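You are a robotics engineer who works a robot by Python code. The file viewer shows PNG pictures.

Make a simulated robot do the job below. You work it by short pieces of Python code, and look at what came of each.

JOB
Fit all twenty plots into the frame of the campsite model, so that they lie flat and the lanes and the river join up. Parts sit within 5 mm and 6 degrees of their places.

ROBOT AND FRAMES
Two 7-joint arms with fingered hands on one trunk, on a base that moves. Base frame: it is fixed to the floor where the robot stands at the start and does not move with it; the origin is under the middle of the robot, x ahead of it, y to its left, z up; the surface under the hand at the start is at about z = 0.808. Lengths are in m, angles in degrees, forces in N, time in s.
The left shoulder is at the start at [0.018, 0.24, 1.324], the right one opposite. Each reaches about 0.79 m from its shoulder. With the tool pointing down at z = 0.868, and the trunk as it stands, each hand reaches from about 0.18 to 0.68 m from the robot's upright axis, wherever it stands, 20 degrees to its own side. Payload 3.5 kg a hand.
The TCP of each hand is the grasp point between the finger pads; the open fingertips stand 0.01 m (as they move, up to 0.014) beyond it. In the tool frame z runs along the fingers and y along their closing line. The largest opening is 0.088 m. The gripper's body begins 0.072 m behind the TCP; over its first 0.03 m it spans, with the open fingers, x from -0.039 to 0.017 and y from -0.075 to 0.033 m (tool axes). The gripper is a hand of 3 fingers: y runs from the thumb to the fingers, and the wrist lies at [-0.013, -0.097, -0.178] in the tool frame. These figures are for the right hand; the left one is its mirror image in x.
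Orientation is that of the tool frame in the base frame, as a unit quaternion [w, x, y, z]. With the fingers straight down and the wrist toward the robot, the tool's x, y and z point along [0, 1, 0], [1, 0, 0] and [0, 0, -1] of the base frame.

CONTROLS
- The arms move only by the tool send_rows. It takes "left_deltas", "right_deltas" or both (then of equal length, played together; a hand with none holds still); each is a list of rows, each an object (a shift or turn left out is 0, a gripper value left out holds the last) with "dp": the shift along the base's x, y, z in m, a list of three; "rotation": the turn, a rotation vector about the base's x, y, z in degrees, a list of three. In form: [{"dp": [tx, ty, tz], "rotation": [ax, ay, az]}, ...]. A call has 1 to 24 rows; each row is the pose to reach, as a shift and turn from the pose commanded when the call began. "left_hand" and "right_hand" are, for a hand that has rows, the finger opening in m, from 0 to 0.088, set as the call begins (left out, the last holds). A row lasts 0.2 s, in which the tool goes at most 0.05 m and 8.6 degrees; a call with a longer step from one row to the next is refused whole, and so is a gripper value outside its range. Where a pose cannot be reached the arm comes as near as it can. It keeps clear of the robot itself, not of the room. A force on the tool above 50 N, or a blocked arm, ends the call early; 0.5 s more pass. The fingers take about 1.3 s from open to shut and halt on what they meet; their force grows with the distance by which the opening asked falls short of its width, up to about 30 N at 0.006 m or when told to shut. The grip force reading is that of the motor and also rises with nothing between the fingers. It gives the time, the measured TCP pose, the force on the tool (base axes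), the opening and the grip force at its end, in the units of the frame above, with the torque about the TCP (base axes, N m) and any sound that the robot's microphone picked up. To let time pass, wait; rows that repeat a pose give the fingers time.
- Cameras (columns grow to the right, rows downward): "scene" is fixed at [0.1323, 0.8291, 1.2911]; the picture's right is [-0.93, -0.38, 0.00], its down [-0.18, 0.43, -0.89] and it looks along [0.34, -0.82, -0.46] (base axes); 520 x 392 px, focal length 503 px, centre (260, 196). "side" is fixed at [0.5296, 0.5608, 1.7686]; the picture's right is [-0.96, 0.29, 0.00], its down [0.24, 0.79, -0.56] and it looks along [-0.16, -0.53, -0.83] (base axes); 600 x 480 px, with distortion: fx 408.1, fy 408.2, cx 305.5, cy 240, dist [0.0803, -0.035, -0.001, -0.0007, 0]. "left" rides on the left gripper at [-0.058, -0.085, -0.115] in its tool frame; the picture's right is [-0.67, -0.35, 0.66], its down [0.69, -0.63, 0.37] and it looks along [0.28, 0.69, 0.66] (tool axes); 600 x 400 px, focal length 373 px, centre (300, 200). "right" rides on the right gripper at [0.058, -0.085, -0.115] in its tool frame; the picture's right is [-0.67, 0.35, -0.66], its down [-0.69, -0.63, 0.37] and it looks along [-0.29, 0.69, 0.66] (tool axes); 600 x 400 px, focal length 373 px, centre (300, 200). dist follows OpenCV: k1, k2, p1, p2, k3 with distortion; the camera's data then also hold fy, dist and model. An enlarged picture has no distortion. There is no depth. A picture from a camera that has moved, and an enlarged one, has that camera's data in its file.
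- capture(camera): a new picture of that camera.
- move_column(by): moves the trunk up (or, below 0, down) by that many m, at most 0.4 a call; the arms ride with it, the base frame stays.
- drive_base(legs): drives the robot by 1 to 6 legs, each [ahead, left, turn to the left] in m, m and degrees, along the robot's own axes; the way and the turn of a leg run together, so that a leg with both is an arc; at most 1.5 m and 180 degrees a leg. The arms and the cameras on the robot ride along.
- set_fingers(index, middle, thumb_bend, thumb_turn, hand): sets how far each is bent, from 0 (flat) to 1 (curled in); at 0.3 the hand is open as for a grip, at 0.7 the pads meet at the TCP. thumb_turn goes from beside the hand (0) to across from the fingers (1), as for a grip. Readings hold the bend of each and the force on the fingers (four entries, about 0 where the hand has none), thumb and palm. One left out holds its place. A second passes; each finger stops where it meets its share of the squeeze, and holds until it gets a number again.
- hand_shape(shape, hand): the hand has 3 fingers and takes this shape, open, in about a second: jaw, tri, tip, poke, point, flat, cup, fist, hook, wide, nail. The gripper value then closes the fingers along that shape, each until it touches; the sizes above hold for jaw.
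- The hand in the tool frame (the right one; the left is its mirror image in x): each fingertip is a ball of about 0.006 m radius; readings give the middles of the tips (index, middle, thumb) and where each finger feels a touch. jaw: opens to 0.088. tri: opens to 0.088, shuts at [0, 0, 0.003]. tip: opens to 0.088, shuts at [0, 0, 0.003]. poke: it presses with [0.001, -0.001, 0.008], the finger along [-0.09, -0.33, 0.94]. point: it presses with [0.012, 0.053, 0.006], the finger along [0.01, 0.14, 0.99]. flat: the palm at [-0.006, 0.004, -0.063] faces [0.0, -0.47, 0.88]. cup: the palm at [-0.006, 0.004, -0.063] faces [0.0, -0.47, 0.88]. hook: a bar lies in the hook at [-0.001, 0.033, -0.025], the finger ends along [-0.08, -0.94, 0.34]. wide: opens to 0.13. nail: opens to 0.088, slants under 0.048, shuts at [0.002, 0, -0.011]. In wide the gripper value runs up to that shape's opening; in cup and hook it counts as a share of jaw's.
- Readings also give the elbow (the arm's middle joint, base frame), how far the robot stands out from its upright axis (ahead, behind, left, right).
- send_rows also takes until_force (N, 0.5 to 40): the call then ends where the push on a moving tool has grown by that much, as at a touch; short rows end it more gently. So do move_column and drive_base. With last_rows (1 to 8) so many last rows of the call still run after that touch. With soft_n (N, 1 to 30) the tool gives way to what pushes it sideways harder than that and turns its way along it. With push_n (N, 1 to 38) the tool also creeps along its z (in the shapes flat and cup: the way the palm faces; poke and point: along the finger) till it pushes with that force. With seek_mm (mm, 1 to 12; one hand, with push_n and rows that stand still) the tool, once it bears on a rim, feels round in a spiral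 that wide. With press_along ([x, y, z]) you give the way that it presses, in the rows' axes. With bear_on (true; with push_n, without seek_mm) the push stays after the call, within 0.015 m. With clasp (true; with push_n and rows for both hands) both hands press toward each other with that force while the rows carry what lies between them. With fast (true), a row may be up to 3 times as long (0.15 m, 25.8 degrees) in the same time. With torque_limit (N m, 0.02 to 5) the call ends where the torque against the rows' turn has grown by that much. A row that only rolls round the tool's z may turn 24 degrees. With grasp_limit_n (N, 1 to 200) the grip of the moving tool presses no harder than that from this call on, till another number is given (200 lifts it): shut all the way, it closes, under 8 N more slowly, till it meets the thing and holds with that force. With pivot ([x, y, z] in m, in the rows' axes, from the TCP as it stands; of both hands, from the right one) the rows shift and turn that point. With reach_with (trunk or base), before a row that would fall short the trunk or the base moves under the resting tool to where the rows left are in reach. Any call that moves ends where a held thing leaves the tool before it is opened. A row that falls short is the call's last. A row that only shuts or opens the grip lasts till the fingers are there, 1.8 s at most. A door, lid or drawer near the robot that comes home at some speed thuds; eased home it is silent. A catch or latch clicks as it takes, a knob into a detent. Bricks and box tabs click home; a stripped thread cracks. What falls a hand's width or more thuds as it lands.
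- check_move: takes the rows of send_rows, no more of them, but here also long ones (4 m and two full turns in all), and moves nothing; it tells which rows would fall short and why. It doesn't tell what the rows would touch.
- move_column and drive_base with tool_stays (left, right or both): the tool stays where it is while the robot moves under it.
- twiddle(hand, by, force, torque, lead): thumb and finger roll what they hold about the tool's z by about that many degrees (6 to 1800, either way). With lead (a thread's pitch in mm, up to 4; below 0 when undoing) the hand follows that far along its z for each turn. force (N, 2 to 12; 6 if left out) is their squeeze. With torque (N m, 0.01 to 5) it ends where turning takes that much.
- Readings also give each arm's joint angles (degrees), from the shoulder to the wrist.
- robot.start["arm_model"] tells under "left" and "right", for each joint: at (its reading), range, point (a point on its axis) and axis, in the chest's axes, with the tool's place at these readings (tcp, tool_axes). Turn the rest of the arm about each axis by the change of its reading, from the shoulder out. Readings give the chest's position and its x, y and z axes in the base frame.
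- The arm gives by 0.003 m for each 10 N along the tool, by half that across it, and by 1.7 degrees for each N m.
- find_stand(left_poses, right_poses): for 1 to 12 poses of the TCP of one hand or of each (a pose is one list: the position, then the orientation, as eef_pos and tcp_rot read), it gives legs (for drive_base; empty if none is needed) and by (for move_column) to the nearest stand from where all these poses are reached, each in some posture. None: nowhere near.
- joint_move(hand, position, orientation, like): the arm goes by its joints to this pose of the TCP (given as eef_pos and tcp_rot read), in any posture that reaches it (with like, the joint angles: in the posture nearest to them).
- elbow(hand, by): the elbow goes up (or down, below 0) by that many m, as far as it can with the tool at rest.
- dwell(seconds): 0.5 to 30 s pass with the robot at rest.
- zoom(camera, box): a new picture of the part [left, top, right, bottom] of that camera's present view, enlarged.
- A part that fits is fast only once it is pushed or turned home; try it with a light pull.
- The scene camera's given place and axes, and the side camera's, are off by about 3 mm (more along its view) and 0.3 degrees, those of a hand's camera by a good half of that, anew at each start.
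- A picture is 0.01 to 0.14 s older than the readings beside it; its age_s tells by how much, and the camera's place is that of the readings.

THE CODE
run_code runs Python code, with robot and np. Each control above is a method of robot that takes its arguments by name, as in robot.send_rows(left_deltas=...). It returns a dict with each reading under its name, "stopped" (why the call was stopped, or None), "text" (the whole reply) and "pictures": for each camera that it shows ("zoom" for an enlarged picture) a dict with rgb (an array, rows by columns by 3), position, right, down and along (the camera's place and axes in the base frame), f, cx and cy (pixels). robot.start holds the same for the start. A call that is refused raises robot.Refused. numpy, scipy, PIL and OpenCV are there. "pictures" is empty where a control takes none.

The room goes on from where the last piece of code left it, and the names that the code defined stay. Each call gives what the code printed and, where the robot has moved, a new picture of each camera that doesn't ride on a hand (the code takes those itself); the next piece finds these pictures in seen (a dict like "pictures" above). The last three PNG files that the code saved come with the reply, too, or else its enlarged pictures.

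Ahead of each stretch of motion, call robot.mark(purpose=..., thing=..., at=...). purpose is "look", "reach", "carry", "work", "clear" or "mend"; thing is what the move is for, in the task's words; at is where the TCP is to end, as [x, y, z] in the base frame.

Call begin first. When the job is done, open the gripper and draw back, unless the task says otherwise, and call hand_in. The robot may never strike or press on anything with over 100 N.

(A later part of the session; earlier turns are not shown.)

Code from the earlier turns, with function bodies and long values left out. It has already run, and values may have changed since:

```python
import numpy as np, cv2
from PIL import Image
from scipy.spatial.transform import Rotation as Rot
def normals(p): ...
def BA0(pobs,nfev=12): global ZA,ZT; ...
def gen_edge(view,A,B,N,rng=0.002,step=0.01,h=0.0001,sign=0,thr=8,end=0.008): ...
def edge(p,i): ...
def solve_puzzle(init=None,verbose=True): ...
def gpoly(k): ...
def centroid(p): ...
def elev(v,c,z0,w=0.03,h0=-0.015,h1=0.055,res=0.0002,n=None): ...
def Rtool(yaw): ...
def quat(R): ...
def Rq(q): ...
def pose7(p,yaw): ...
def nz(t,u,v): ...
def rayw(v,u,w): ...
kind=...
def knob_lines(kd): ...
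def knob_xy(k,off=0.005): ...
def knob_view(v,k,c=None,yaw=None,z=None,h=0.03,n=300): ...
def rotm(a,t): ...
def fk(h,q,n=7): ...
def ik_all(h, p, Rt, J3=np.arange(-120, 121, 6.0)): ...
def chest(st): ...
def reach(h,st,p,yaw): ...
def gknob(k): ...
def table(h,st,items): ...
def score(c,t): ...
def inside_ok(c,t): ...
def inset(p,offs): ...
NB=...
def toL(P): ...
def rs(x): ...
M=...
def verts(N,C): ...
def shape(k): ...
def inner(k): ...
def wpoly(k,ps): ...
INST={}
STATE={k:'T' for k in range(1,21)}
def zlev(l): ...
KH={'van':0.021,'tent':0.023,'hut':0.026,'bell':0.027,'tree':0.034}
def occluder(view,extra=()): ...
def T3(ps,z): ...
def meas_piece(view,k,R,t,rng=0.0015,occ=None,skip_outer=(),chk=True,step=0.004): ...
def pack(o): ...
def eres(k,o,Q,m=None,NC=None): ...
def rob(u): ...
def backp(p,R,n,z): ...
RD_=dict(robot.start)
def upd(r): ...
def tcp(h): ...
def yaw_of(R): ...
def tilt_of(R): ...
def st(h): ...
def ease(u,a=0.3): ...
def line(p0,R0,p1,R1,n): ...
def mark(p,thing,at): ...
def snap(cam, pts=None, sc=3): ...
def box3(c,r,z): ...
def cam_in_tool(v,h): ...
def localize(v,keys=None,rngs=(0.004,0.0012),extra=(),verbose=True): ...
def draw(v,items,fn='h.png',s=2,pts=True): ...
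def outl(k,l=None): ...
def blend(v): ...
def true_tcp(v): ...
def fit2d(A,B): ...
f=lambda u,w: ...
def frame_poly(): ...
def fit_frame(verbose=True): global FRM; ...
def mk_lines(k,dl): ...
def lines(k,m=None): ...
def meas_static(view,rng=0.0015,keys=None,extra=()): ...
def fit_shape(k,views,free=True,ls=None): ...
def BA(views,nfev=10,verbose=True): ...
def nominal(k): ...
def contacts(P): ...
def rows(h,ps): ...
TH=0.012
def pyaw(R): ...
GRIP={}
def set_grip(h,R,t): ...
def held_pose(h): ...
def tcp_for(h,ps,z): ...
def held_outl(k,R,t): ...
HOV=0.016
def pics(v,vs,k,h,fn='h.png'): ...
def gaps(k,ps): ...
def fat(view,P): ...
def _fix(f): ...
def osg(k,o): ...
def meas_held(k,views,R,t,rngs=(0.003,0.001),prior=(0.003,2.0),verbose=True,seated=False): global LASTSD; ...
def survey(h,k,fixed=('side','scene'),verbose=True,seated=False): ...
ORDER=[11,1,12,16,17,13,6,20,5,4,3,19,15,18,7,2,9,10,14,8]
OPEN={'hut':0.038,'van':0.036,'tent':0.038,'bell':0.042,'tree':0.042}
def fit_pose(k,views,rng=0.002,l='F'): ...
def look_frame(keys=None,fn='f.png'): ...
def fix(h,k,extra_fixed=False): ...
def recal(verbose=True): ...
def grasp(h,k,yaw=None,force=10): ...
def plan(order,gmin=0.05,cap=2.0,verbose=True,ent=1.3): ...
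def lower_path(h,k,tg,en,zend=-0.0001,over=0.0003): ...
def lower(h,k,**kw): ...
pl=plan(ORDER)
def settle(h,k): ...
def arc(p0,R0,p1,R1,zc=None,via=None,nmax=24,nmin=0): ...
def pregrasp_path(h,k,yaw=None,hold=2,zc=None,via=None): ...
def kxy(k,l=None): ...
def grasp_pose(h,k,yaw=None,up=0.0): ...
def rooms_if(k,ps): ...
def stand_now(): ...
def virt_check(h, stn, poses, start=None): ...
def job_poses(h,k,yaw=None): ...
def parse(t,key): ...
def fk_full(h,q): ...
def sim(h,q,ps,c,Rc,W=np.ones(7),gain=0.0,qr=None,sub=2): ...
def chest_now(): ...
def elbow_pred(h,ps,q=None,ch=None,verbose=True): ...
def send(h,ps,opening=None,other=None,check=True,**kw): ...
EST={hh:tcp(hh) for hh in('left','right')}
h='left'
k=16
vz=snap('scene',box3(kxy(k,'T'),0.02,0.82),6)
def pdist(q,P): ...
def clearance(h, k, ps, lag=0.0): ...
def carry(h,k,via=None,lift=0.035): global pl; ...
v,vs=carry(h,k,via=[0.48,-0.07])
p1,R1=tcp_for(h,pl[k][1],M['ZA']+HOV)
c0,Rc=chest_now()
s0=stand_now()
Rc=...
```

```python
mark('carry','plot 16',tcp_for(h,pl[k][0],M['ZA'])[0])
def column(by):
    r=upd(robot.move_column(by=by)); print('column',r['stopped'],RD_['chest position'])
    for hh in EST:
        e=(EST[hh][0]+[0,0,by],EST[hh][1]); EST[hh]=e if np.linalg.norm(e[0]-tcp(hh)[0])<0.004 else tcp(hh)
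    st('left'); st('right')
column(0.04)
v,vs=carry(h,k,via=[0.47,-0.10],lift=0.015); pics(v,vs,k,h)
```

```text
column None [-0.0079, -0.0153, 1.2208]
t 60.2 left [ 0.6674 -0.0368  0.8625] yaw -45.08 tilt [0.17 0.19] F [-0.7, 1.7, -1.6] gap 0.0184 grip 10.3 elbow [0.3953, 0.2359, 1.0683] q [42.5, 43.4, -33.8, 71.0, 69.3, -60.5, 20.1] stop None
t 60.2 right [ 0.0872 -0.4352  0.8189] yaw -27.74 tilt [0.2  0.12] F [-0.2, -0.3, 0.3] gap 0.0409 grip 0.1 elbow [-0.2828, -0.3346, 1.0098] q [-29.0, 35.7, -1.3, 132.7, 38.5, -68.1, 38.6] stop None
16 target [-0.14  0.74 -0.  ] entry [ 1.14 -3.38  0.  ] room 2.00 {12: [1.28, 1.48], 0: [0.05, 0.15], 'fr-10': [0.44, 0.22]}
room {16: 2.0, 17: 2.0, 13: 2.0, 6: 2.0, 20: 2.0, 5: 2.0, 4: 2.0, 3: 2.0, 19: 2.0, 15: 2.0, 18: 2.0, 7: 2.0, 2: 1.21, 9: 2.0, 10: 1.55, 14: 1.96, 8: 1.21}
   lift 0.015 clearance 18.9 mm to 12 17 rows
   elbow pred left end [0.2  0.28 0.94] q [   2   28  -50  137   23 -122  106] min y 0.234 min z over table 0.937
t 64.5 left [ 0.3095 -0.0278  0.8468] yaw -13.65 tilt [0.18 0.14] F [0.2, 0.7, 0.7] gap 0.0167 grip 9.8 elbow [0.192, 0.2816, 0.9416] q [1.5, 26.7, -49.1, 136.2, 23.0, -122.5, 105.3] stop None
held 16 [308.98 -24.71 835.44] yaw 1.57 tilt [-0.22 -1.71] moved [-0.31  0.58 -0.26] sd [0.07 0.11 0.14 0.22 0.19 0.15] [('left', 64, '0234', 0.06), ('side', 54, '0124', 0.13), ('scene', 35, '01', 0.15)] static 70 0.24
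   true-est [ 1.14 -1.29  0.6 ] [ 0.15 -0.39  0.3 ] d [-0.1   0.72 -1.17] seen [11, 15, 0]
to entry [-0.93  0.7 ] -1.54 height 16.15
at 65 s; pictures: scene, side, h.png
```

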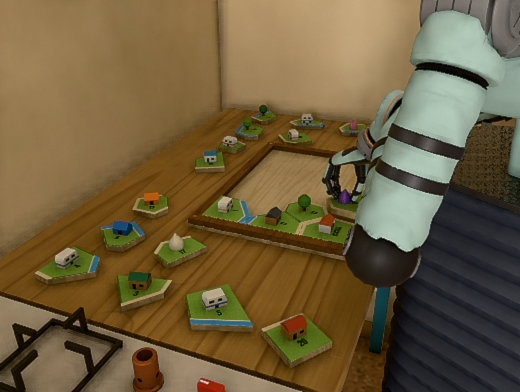

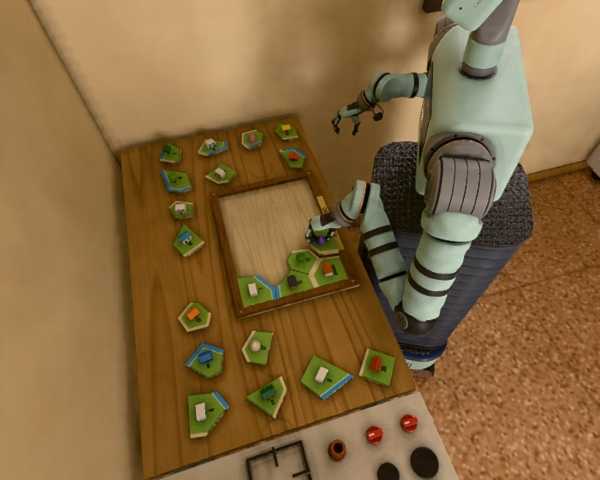

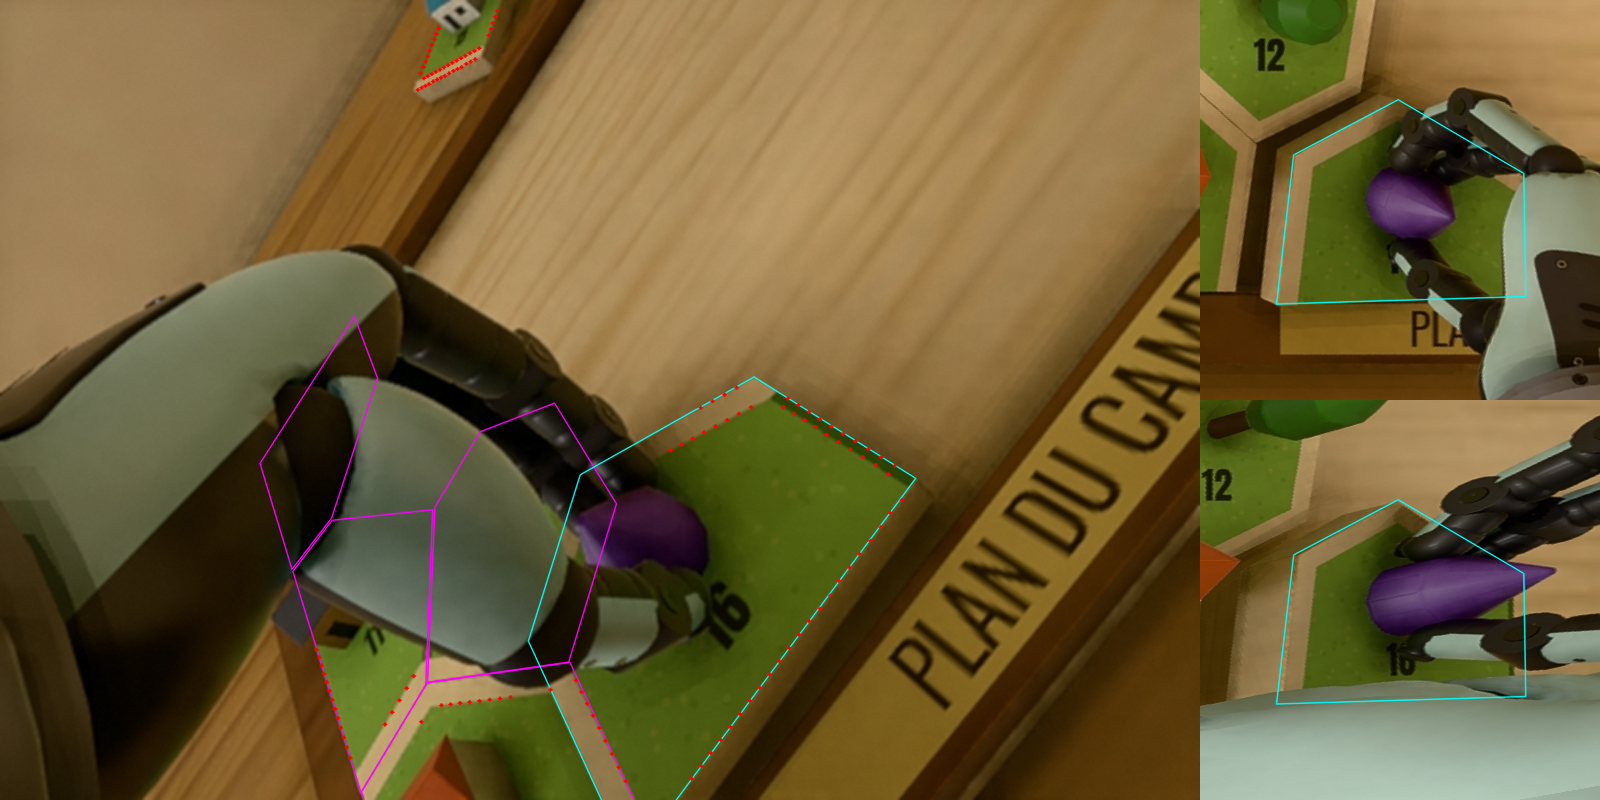

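```python
print(RD_['left_fingertips'],RD_['left_finger forces'])
def lower(h,k,**kw):
    tg,en,rm=pl[k]; r=send(h,lower_path(h,k,tg,en,**kw),until_force=5)
    v,vs=survey(h,k,seated=True); R,t=held_pose(h); ps=np.r_[t[:2],pyaw(R)]
    print('to target',((tg-ps)*[1e3,1e3,1]).round(2),'height %.2f'%((t[2]-M['ZA'])*1e3),'gaps',gaps(k,ps)); print('rooms',rooms_if(k,ps)); return v,vs
v,vs=lower(h,k); pics(v,vs,k,h)
```

```text
[[-0.0043, 0.0127, 0.0047], [0.0094, 0.0141, 0.0028], [-0.0001, -0.0168, 0.003]] [6.4, 3.1, 0.0, 0.0, 8.7, 0.0]
t 66.4 left [ 0.3066 -0.022   0.8324] yaw -14.95 tilt [-0.1  -1.38] F [-0.1, -2.4, 0.3] gap 0.0178 grip 10.0 elbow [0.2023, 0.3008, 0.9486] q [1.2, 31.3, -51.1, 135.2, 20.2, -114.5, 105.5] stop None
held 16 [307.19 -20.15 819.66] yaw 0.19 tilt [-0.    0.31] moved [ 0.51 -0.24 -0.09] sd [0.08 0.1  0.15 0.3  0.33 0.21] [('left', 49, '0234', 0.09), ('side', 34, '0124', 0.08), ('scene', 10, '01', 0.09)] static 70 0.20
   true-est [0.13 0.56 0.41] [0.07 0.01 0.22] d [0.99 0.28 0.29] seen [11, 15, 0]
to target [-0.29 -0.48 -0.15] height 0.37 gaps {12: [0.77, 1.07], 0: [-0.49, -0.26], 'fr-10': [0.85, 0.4]}
rooms {2: 1.21, 10: 1.55, 8: 1.21}
at 66 s; pictures: scene, side, h.png
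```

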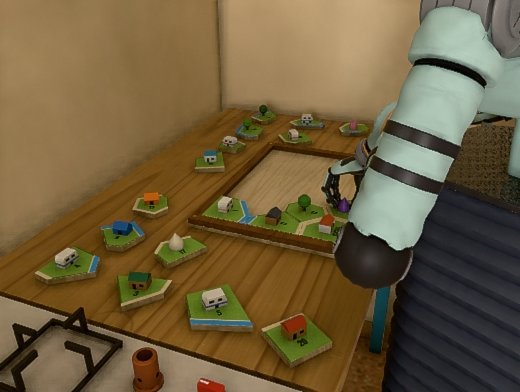

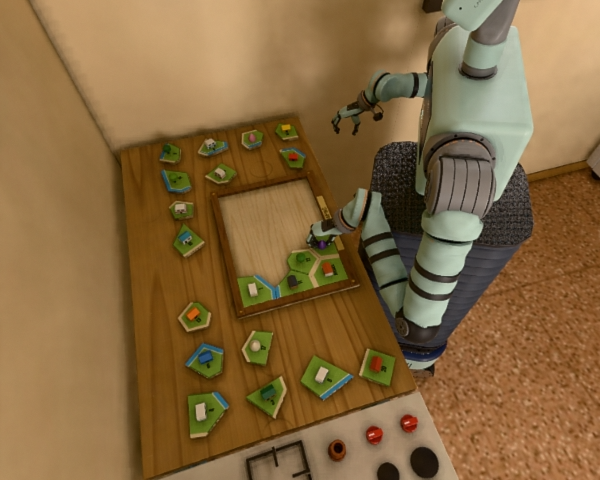

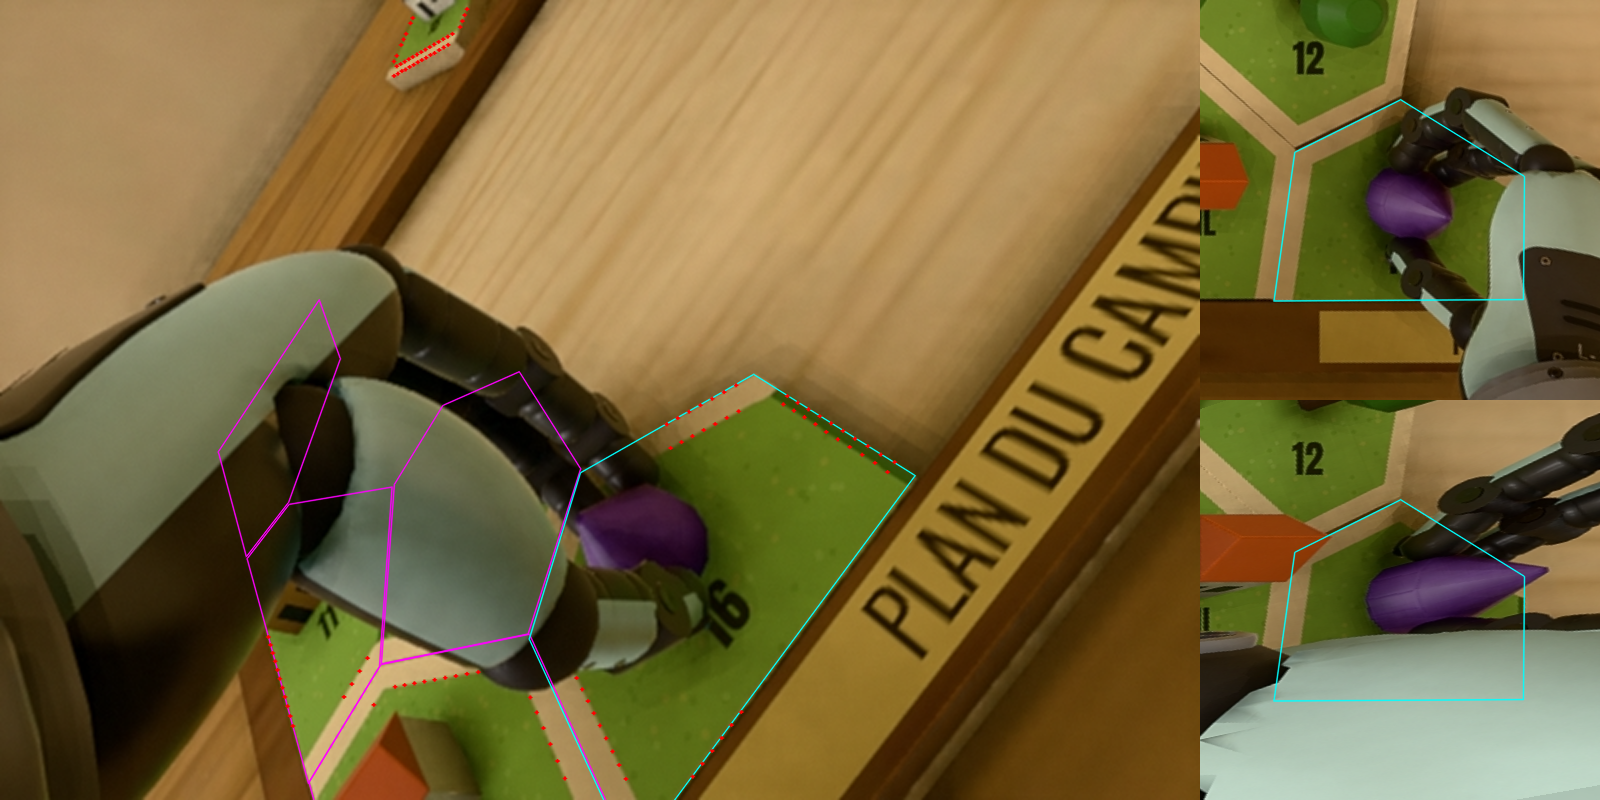

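```python
def go_next(h,kprev,k,yaw=None,via=None,zc=None,keys=None):
    if kprev is not None and STATE[kprev]=='H': settle(h,kprev)
    ps=pregrasp_path(h,k,yaw,hold=2 if kprev is not None else 0,via=via,zc=zc)
    mark('reach','plot %d'%k,grasp_pose(h,k,yaw)[0])
    r=send(h,ps,OPEN[kind[k]])
    if kprev is not None:
        ks=[j for j in NB[kprev] if not isinstance(j,str) and STATE[j]=='F']+[kprev]
        look_frame(keys or ks,None); print(gaps(kprev,INST[(kprev,'F')]))
    v=fix(h,k); draw(v,[(outl(j),(255,0,255)) for j in STATE if j==k or STATE[j]=='F']); return v
k=17; v=go_next(h,16,k,-55,zc=0.88)
```

```text
elbow pred left end [0.31 0.43 1.2 ] q [ 12  90 -42 100 109 -23 -22] min y 0.291 min z over table 0.944
t 71.8 left [0.5437 0.2017 0.8598] yaw -55.45 tilt [-0.11 -0.03] F [0.3, 0.9, 0.4] gap 0.0414 grip 0.1 elbow [0.2596, 0.4318, 1.0993] q [-6.6, 67.1, -3.7, 99.9, 95.6, -53.8, -12.8] stop None
frame check  16:[-0.22 -0.29 -0.33] n111 r0.09
{12: [1.14, 1.23], 'fr-10': [0.38, 0.44], 0: [-0.13, -0.23]}
fix true-est [-1.31  0.59 -0.46] [-0.13  0.11 -0.32] d [ 0.75 -0.23  0.12] {1: (41, 0.04), 6: (23, 0.06), 11: (5, 0.09), 13: (28, 0.08), 17: (57, 0.09)}
at 72 s; pictures: scene, side, h.png
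```

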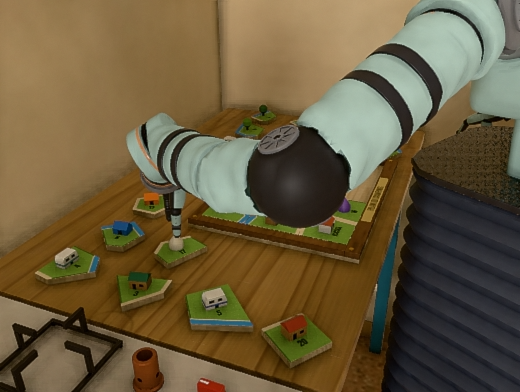

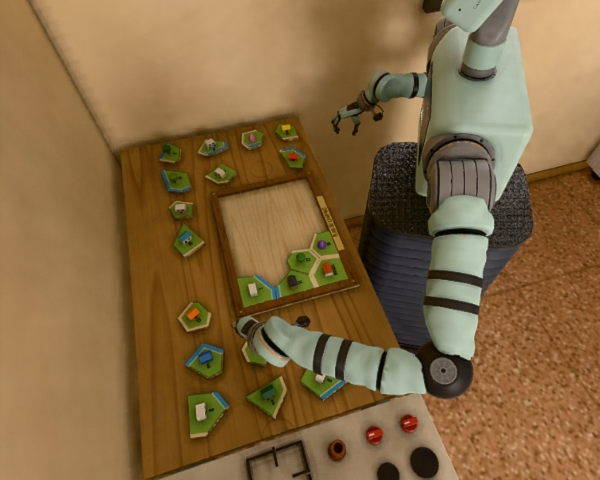

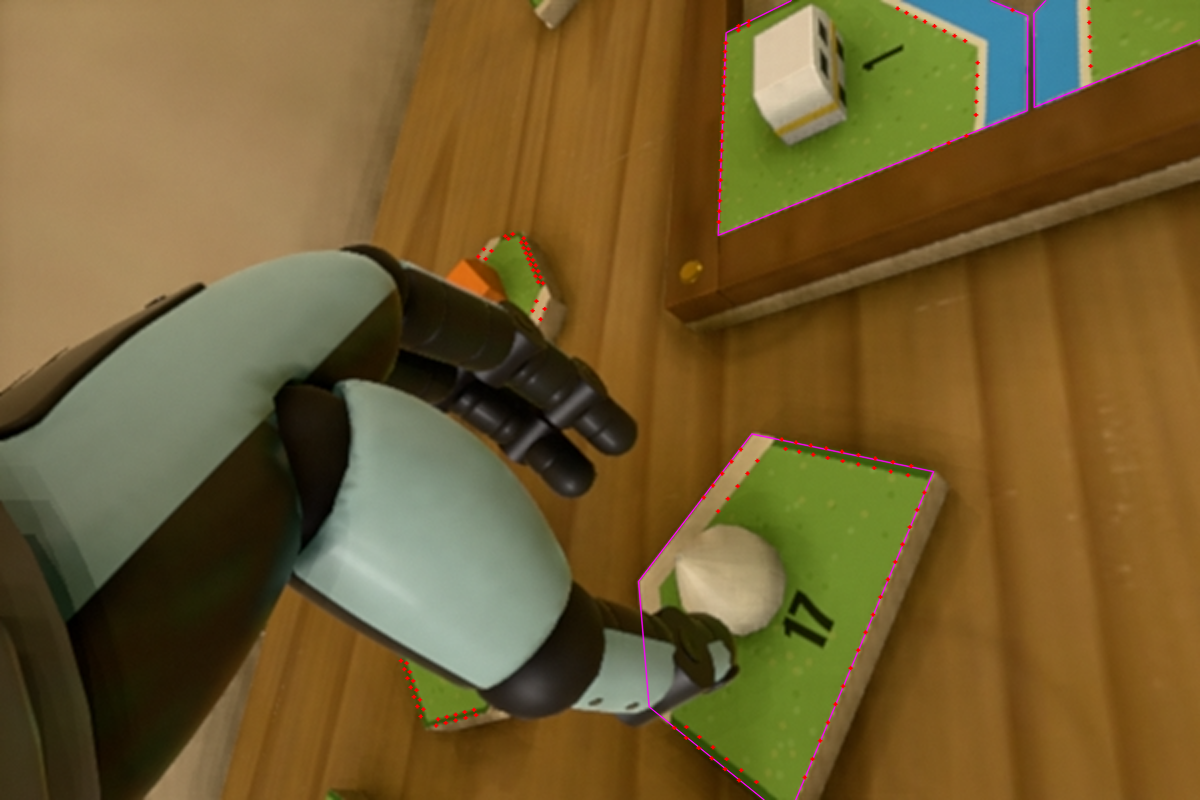

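```python
def held_ok(h): return RD_[h+'_finger_gap']>0.008 and RD_[h+'_finger forces'][4]>2
v,vs=grasp(h,k,-55); assert held_ok(h)
v,vs=carry(h,k,via=[0.47,0.0]); pics(v,vs,k,h)
```

```text
t 73.0 left [0.5453 0.201  0.8235] yaw -54.98 tilt [0.11 0.03] F [0.2, 0.1, -0.7] gap 0.0414 grip 0.1 elbow [0.2551, 0.4179, 1.0744] q [-5.0, 62.5, -6.6, 95.4, 92.4, -51.5, -16.7] stop None
t 74.6 left [0.5453 0.2013 0.8234] yaw -54.98 tilt [0.11 0.03] F [0.8, 1.0, 0.0] gap 0.0188 grip 10.2 elbow [0.2556, 0.4172, 1.0767] q [-5.0, 62.6, -6.6, 95.5, 92.3, -51.5, -16.7] stop None
   fingers [5.6, 3.4, 0.0, 0.1, 8.6, 0.1] tips [[-6.0, 13.2, 2.5], [9.9, 15.0, 3.5], [0.6, -15.7, 2.2]] touch [[-0.0041, 0.01, 0.0027], [0.0087, 0.011, 0.0026], [0.0012, -0.0118, 0.0024]]
held 17 [548.36 203.44 811.87] yaw -28.95 tilt [ 0.18 -0.18] moved [1.11 0.92 0.8 ] sd [0.08 0.11 0.09 0.08 0.1  0.12] [('left', 69, '01234', 0.04), ('side', 39, '0134', 0.07), ('scene', 93, '01234', 0.05)] static 83 0.06
   true-est [-0.02  0.53 -0.43] [ 0.02 -0.18  0.11] d [ 0.31  0.59 -0.27] seen [1, 6, 13]
17 target [-0.26  1.37 -0.  ] entry [ 1.25 -0.95  0.  ] room 2.00 {16: [0.54, 0.64], 'fr-10': [0.29, 0.05]}
room {17: 2.0, 13: 2.0, 6: 2.0, 20: 2.0, 5: 2.0, 4: 2.0, 3: 2.0, 19: 2.0, 15: 2.0, 18: 2.0, 7: 2.0, 2: 1.23, 9: 2.0, 10: 1.58, 14: 1.95, 8: 1.23}
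   lift 0.035 clearance 10.7 mm to 12 19 rows
   elbow pred left end [0.21 0.22 0.93] q [  10   18  -52  126   23 -117   94] min y 0.204 min z over table 0.925
t 78.9 left [ 0.3051 -0.1085  0.8482] yaw -26.24 tilt [0.29 0.18] F [-0.2, 1.0, -0.3] gap 0.0186 grip 10.5 elbow [0.2114, 0.2139, 0.9305] q [9.7, 17.1, -51.3, 126.7, 23.2, -117.6, 93.1] stop None
held 17 [ 306.88 -104.71  836.15] yaw -0.15 tilt [ 0.52 -0.38] moved [ 0.7   1.09 -0.55] sd [0.08 0.1  0.11 0.13 0.19 0.14] [('left', 61, '01234', 0.03), ('side', 77, '01234', 0.08), ('scene', 27, '014', 0.14)] static 106 0.17
   true-est [ 0.3  -1.65  1.16] [ 0.04  0.01 -0.38] d [ 0.73  0.61 -0.29] seen [1, 12, 15, 16, 18]
to entry [-0.61  0.95] 0.18 height 16.86
at 79 s; pictures: scene, side, h.png
```

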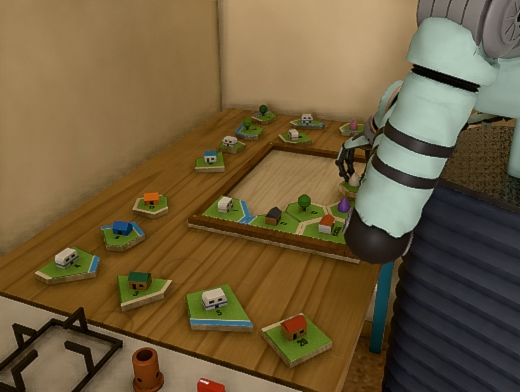

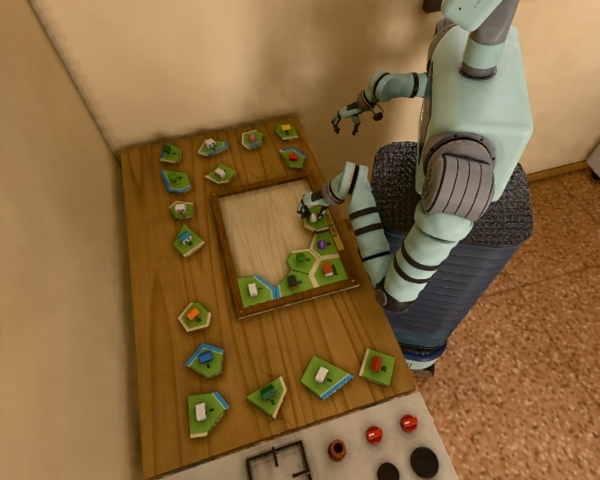

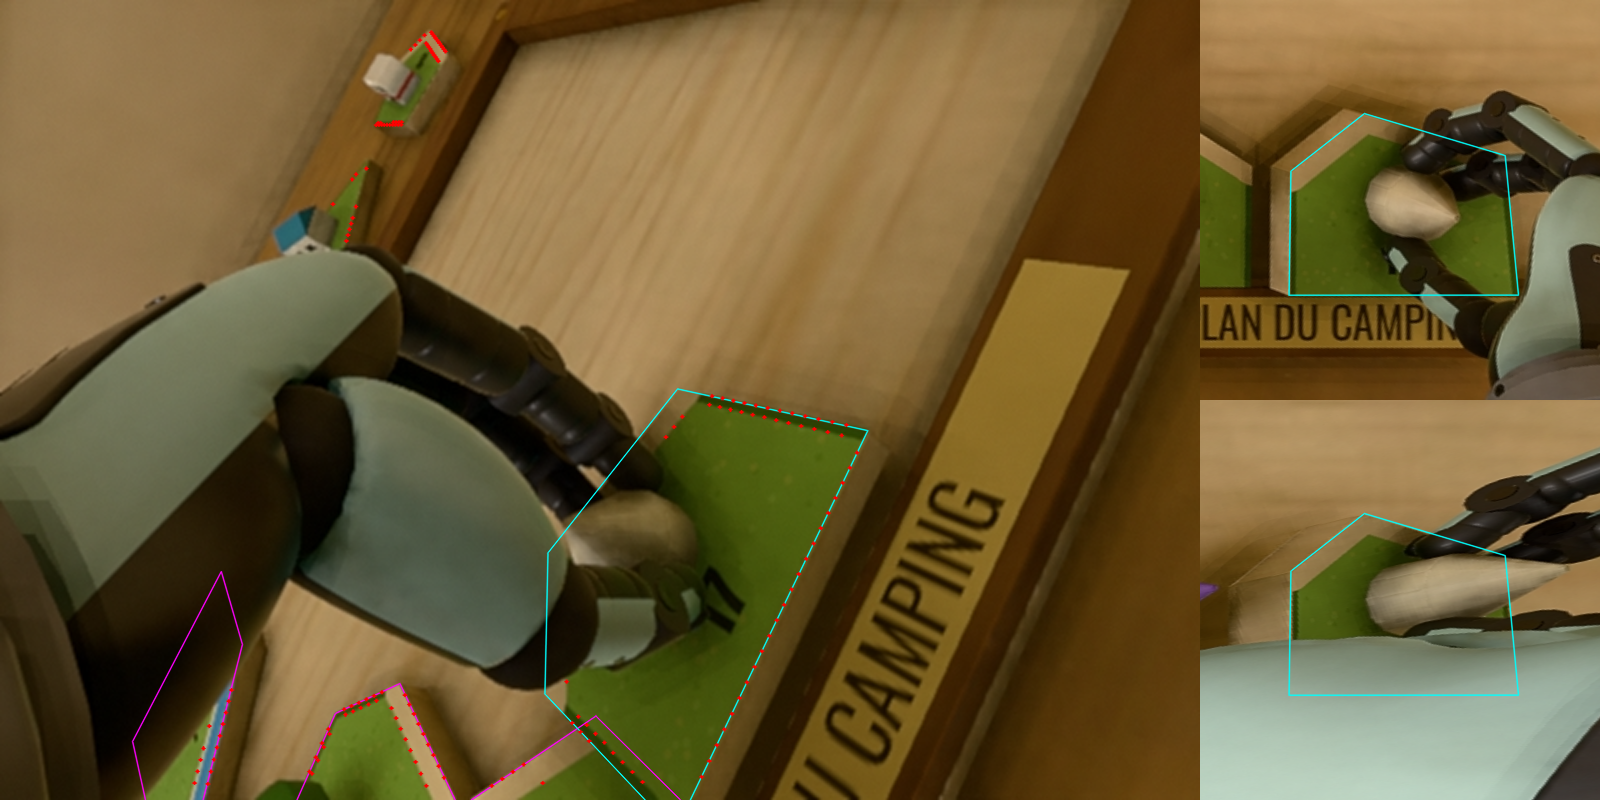

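```python
v,vs=lower(h,k); pics(v,vs,k,h)
```

```text
t 80.9 left [ 0.3033 -0.1063  0.8308] yaw -25.83 tilt [ 0.5  -0.36] F [2.1, -0.3, 1.7] gap 0.0185 grip 10.0 elbow [0.2165, 0.2238, 0.9314] q [10.0, 19.3, -53.7, 124.7, 20.8, -113.6, 95.2] stop None
held 17 [ 305.23 -103.61  819.28] yaw -0.12 tilt [-0.23  0.1 ] moved [ 0.32  0.05 -0.06] sd [0.07 0.09 0.1  0.15 0.19 0.14] [('left', 55, '01234', 0.07), ('side', 67, '01234', 0.07), ('scene', 10, '01', 0.09)] static 109 0.12
   true-est [ 0.62 -0.86  0.  ] [-0.07  0.34  0.3 ] d [ 0.85 -0.28  0.09] seen [12, 15, 16, 18]
to target [-0.21  0.8   0.16] height -0.01 gaps {16: [1.36, 1.35], 'fr-10': [0.39, 0.36]}
rooms {2: 1.2, 10: 1.58, 14: 1.83, 8: 1.2}
at 81 s; pictures: scene, side, h.png
```

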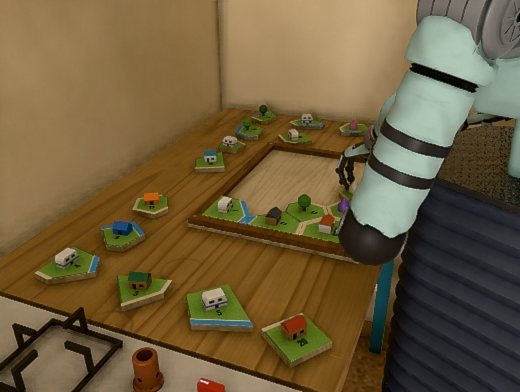

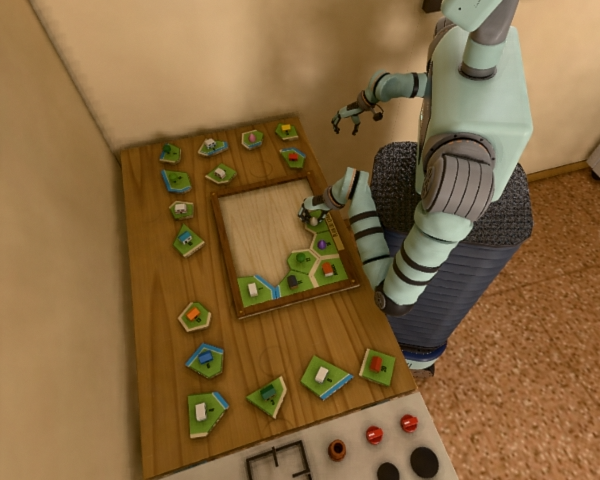

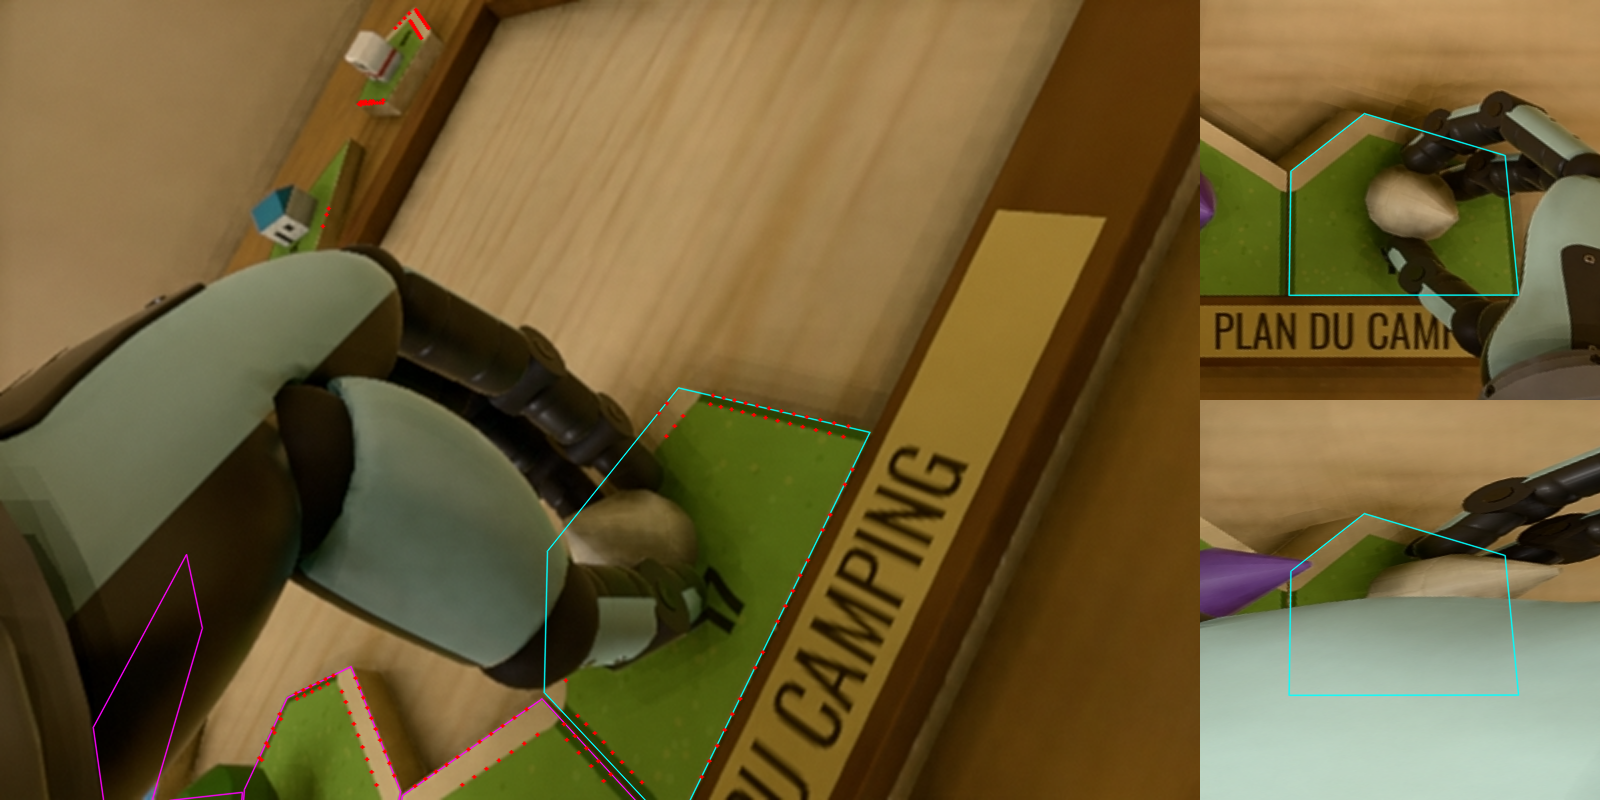

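```python
_contacts=contacts
def contacts(P):
    out=[]
    for a,b,E,n,g in _contacts(P):
        if b is None: g-=-0.00005 if n[0]>0.9 else 0.00033
        else: g+=0.00015
        out.append((a,b,E,n,g))
    return out
R,t=held_pose(h); ps=np.r_[t[:2],pyaw(R)]; print(gaps(k,ps),rooms_if(k,ps),rooms_if(k,ps+[0,0.001,0]))
```

```text
{16: [1.51, 1.5], 'fr-10': [0.06, 0.03]} {2: 1.32, 10: 1.75, 8: 1.32} {2: 1.34, 10: 1.59, 8: 1.34}
at 81 s; pictures: none, as the robot has not moved
```

```python
k=13; v=go_next(h,17,k)
v,vs=grasp(h,k); assert held_ok(h)
v,vs=carry(h,k,via=[0.52,-0.04]); pics(v,vs,k,h)
```

```text
elbow pred left end [0.38 0.29 1.06] q [ 33  50 -19  66  93 -66 -17] min y 0.203 min z over table 0.925
t 86.7 left [0.6763 0.0807 0.8593] yaw -58.57 tilt [ 0.14 -0.08] F [-1.3, -0.4, -0.9] gap 0.0381 grip 0.0 elbow [0.3728, 0.2915, 1.0654] q [33.1, 50.1, -19.8, 66.1, 93.0, -65.6, -17.3] stop None
frame check  17:[-0.   -0.   -0.04] n128 r0.08
{16: [1.53, 1.53], 'fr-10': [0.03, 0.06]}
fix true-est [ 0.42  1.17 -0.85] [-0.1  -0.05  0.04] d [0.52 0.07 0.16] {13: (59, 0.06), 15: (34, 0.09)}
t 88.0 left [0.6733 0.0796 0.8231] yaw -58.57 tilt [ 0.14 -0.08] F [0.4, 0.5, 0.5] gap 0.0381 grip 0.0 elbow [0.3735, 0.278, 1.051] q [32.7, 46.6, -19.9, 60.6, 91.8, -62.0, -23.3] stop None
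t 89.5 left [0.6732 0.0797 0.8232] yaw -58.57 tilt [ 0.14 -0.08] F [-0.7, 0.0, 0.3] gap 0.0171 grip 10.2 elbow [0.3735, 0.278, 1.051] q [32.8, 46.6, -19.9, 60.6, 91.7, -62.1, -23.3] stop None
   fingers [4.0, 2.8, 0.0, 0.0, 7.2, 0.0] tips [[-5.3, 12.7, 2.8], [10.3, 13.0, 2.6], [-0.4, -16.9, 2.1]] touch [[-0.0047, 0.0085, 0.0036], [0.0086, 0.0087, 0.0022], [-0.0001, -0.0129, 0.0032]]
nothing seen
held 13 [675.22  82.61 811.38] yaw -57.00 tilt [-0.04  0.07] moved [-1.    1.82 -0.43] sd [0.29 0.4  0.26 0.13 0.13 0.16] [('left', 76, '012345', 0.05), ('side', 5, '05', 0.16), ('scene', 92, '012345', 0.07)] 
   true-est [-1.12  0.88 -0.11] [-0.07 -0.11  0.03] d [0.45 0.1  0.17] seen []
13 target [-0.84  1.25 -0.  ] entry [ 2.38 -1.64  0.  ] room 2.00 {12: [0.05, 0.33], 17: [0.85, 0.67], 16: [0.23, 0.05]}
room {13: 2.0, 6: 2.0, 20: 2.0, 5: 2.0, 4: 2.0, 3: 2.0, 19: 1.98, 15: 2.0, 18: 2.0, 7: 2.0, 2: 1.32, 9: 2.0, 10: 1.75, 14: 1.98, 8: 1.32}
   lift 0.035 clearance 19.8 mm to 16 17 rows
   elbow pred left end [0.22 0.22 0.93] q [  10   18  -42  124   28 -129  113] min y 0.204 min z over table 0.928
t 93.7 left [ 0.3685 -0.0622  0.8478] yaw -1.78 tilt [-0.15  0.49] F [0.5, 1.4, -1.1] gap 0.0165 grip 10.2 elbow [0.2087, 0.2149, 0.9283] q [9.0, 16.2, -40.7, 123.8, 26.8, -129.5, 110.4] stop None
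held 13 [366.53 -60.35 835.85] yaw 0.12 tilt [0.34 1.65] moved [-0.38 -0.64 -0.3 ] sd [0.06 0.1  0.1  0.13 0.14 0.15] [('left', 72, '012345', 0.04), ('side', 64, '01345', 0.14), ('scene', 60, '01345', 0.1)] static 72 0.20
   true-est [ 0.17 -0.6   0.9 ] [ 0.35  0.09 -0.16] d [ 0.23 -0.06 -0.63] seen [1, 11, 15, 17]
to entry [0.21 1.13] -0.09 height 16.56
at 94 s; pictures: scene, side, h.png
```

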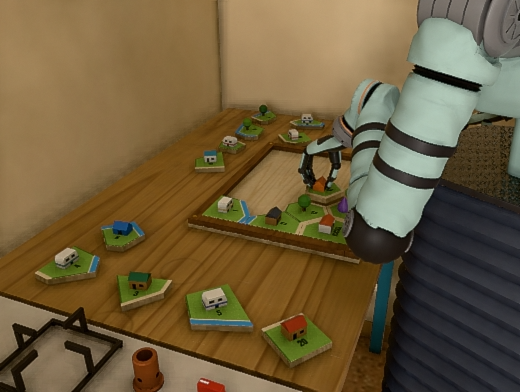

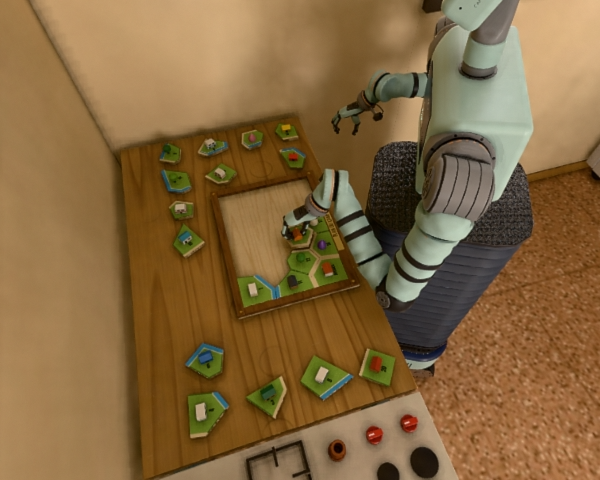

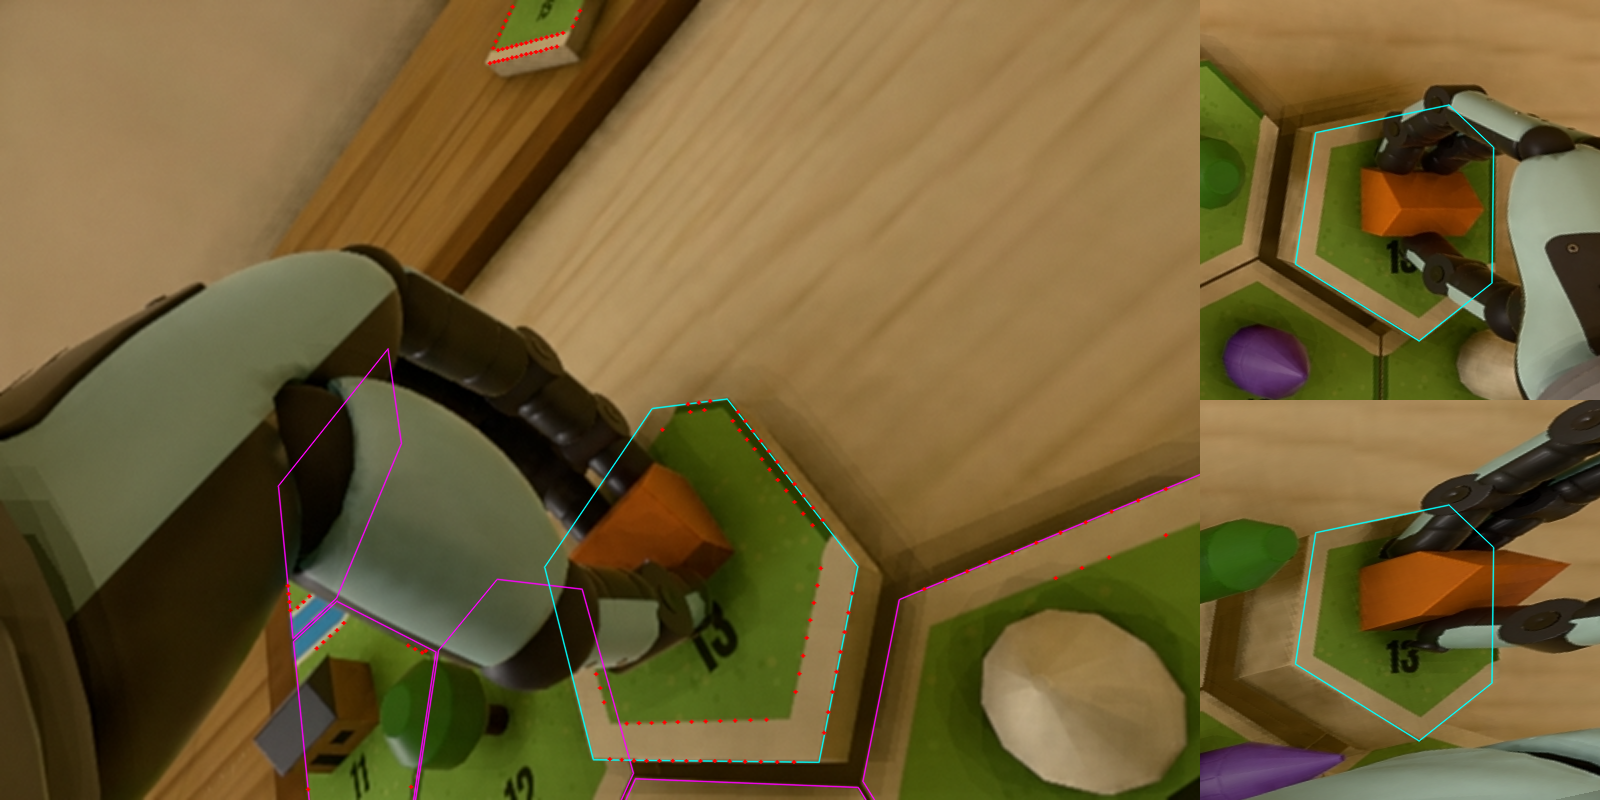

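```python
v,vs=lower(h,k); pics(v,vs,k,h)
```

```text
t 95.5 left [ 0.3671 -0.0603  0.8311] yaw -1.62 tilt [0.1  1.54] F [0.8, -0.4, 0.8] gap 0.0165 grip 9.8 elbow [0.2143, 0.2222, 0.9304] q [9.3, 17.9, -43.0, 121.4, 25.7, -127.3, 112.0] stop None
held 13 [364.72 -58.23 819.41] yaw 0.22 tilt [ 0.15 -0.1 ] moved [0.23 0.03 0.14] sd [0.07 0.09 0.08 0.13 0.18 0.19] [('left', 49, '012345', 0.08), ('side', 32, '01345', 0.04), ('scene', 26, '0345', 0.14)] static 80 0.16
   true-est [ 0.58 -0.74  0.03] [-0.49  0.2   0.12] d [ 0.26  0.24 -0.11] seen [11, 12, 15, 16, 17]
to target [-0.36  0.66 -0.19] height 0.11 gaps {12: [0.59, 1.01], 17: [0.75, 0.47], 16: [0.98, 0.64]}
rooms {2: 1.26, 10: 1.77, 8: 1.39}
at 96 s; pictures: scene, side, h.png
```

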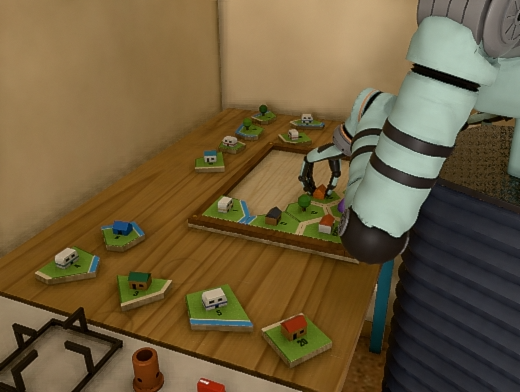

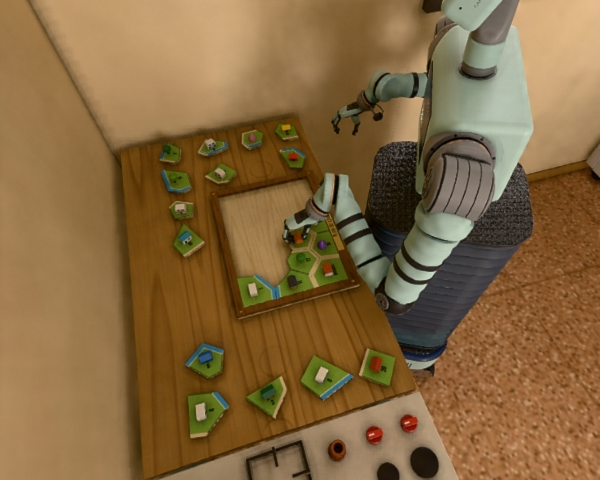

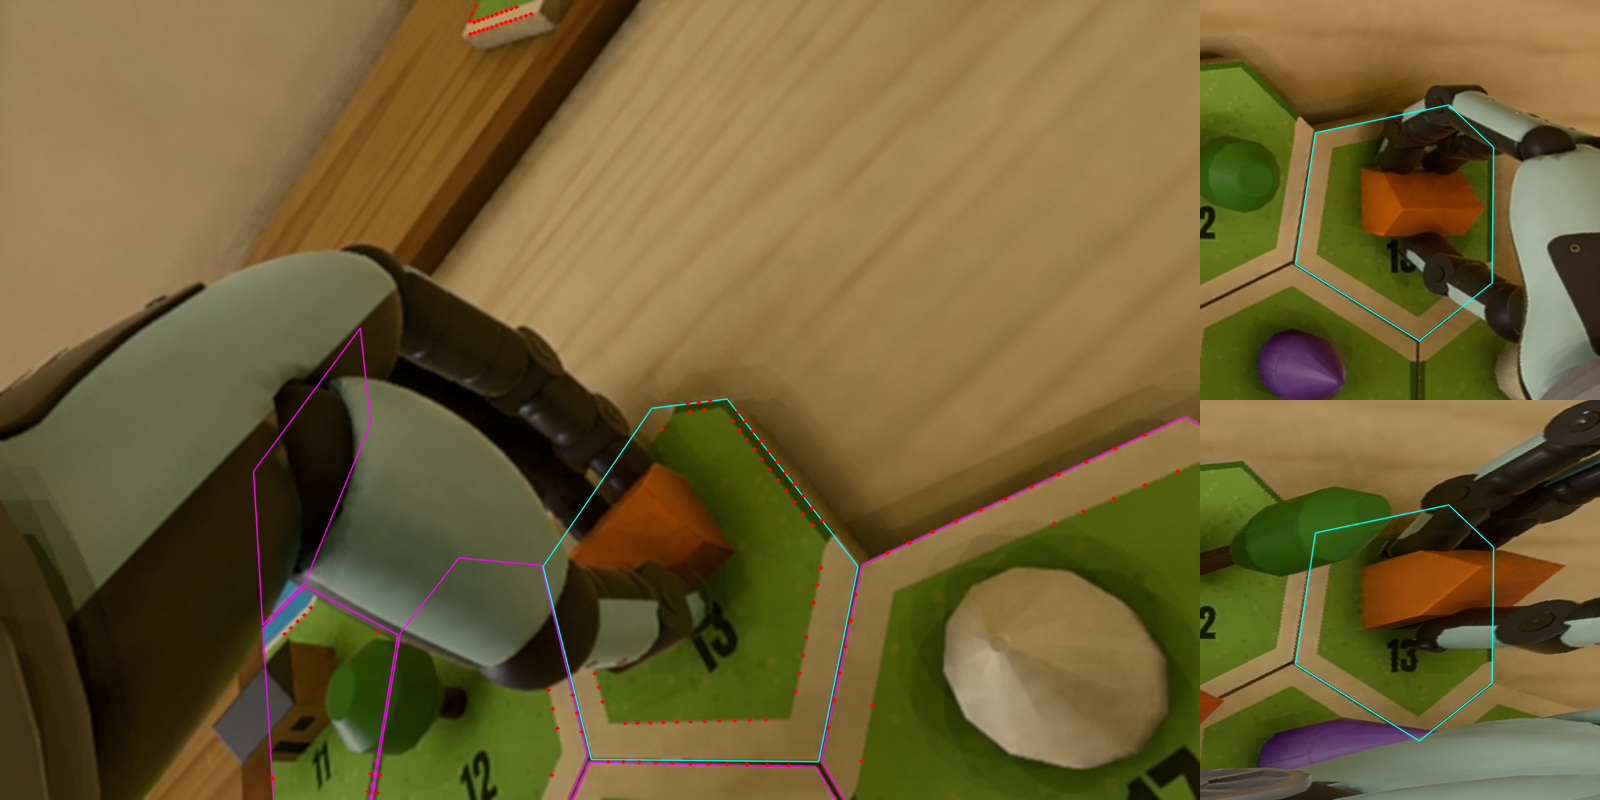

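```python
settle(h,13); k=6
p1,R1=grasp_pose(h,k,None,0.076)
mark('reach','plot 6',grasp_pose(h,k)[0])
r=send(h,[EST[h]]*2+arc(*EST[h],p1,R1,zc=p1[2],nmax=22),OPEN['tent'])
column(-0.04)
look_frame([12,16,17,13],None); print(gaps(13,INST[(13,'F')]))
v=fix(h,k); draw(v,[(outl(j),(255,0,255)) for j in STATE if j==k or STATE[j]=='F']);
```

```text
elbow pred left end [0.38 0.33 1.1 ] q [ 33  59 -14  53 124 -92 -50] min y 0.191 min z over table 0.925
t 101.4 left [0.6594 0.1963 0.8976] yaw -83.58 tilt [ 0.36 -0.32] F [0.0, -0.3, 0.3] gap 0.0366 grip 0.0 elbow [0.3728, 0.3325, 1.1034] q [32.0, 60.0, -13.3, 54.5, 124.0, -91.7, -49.3] stop None
column None [0.0001, -0.019, 1.1802]
t 102.5 left [0.6606 0.1976 0.8602] yaw -83.58 tilt [ 0.36 -0.21] F [-0.4, -0.1, -0.2] gap 0.0366 grip 0.0 elbow [0.3765, 0.3287, 1.0514] q [29.9, 58.7, -5.2, 58.6, 120.9, -95.6, -45.7] stop None
t 102.5 right [ 0.0879 -0.434   0.7809] yaw -27.84 tilt [0. 0.] F [-0.2, -0.1, -0.9] gap 0.0409 grip 0.1 elbow [-0.2852, -0.3421, 0.9782] q [-29.7, 38.1, -1.4, 134.6, 37.0, -66.4, 41.1] stop None
frame check  13:[-0.23  0.15 -0.03] n77 r0.09
{12: [0.43, 0.8], 17: [0.68, 0.42], 16: [0.7, 0.42]}
fix true-est [-0.42  1.84  0.33] [-0.3  -0.26 -0.21] d [ 0.44 -0.3   0.4 ] {1: (10, 0.02), 6: (66, 0.05), 15: (52, 0.35), 18: (9, 0.09)}
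at 103 s; pictures: scene, side, h.png
```

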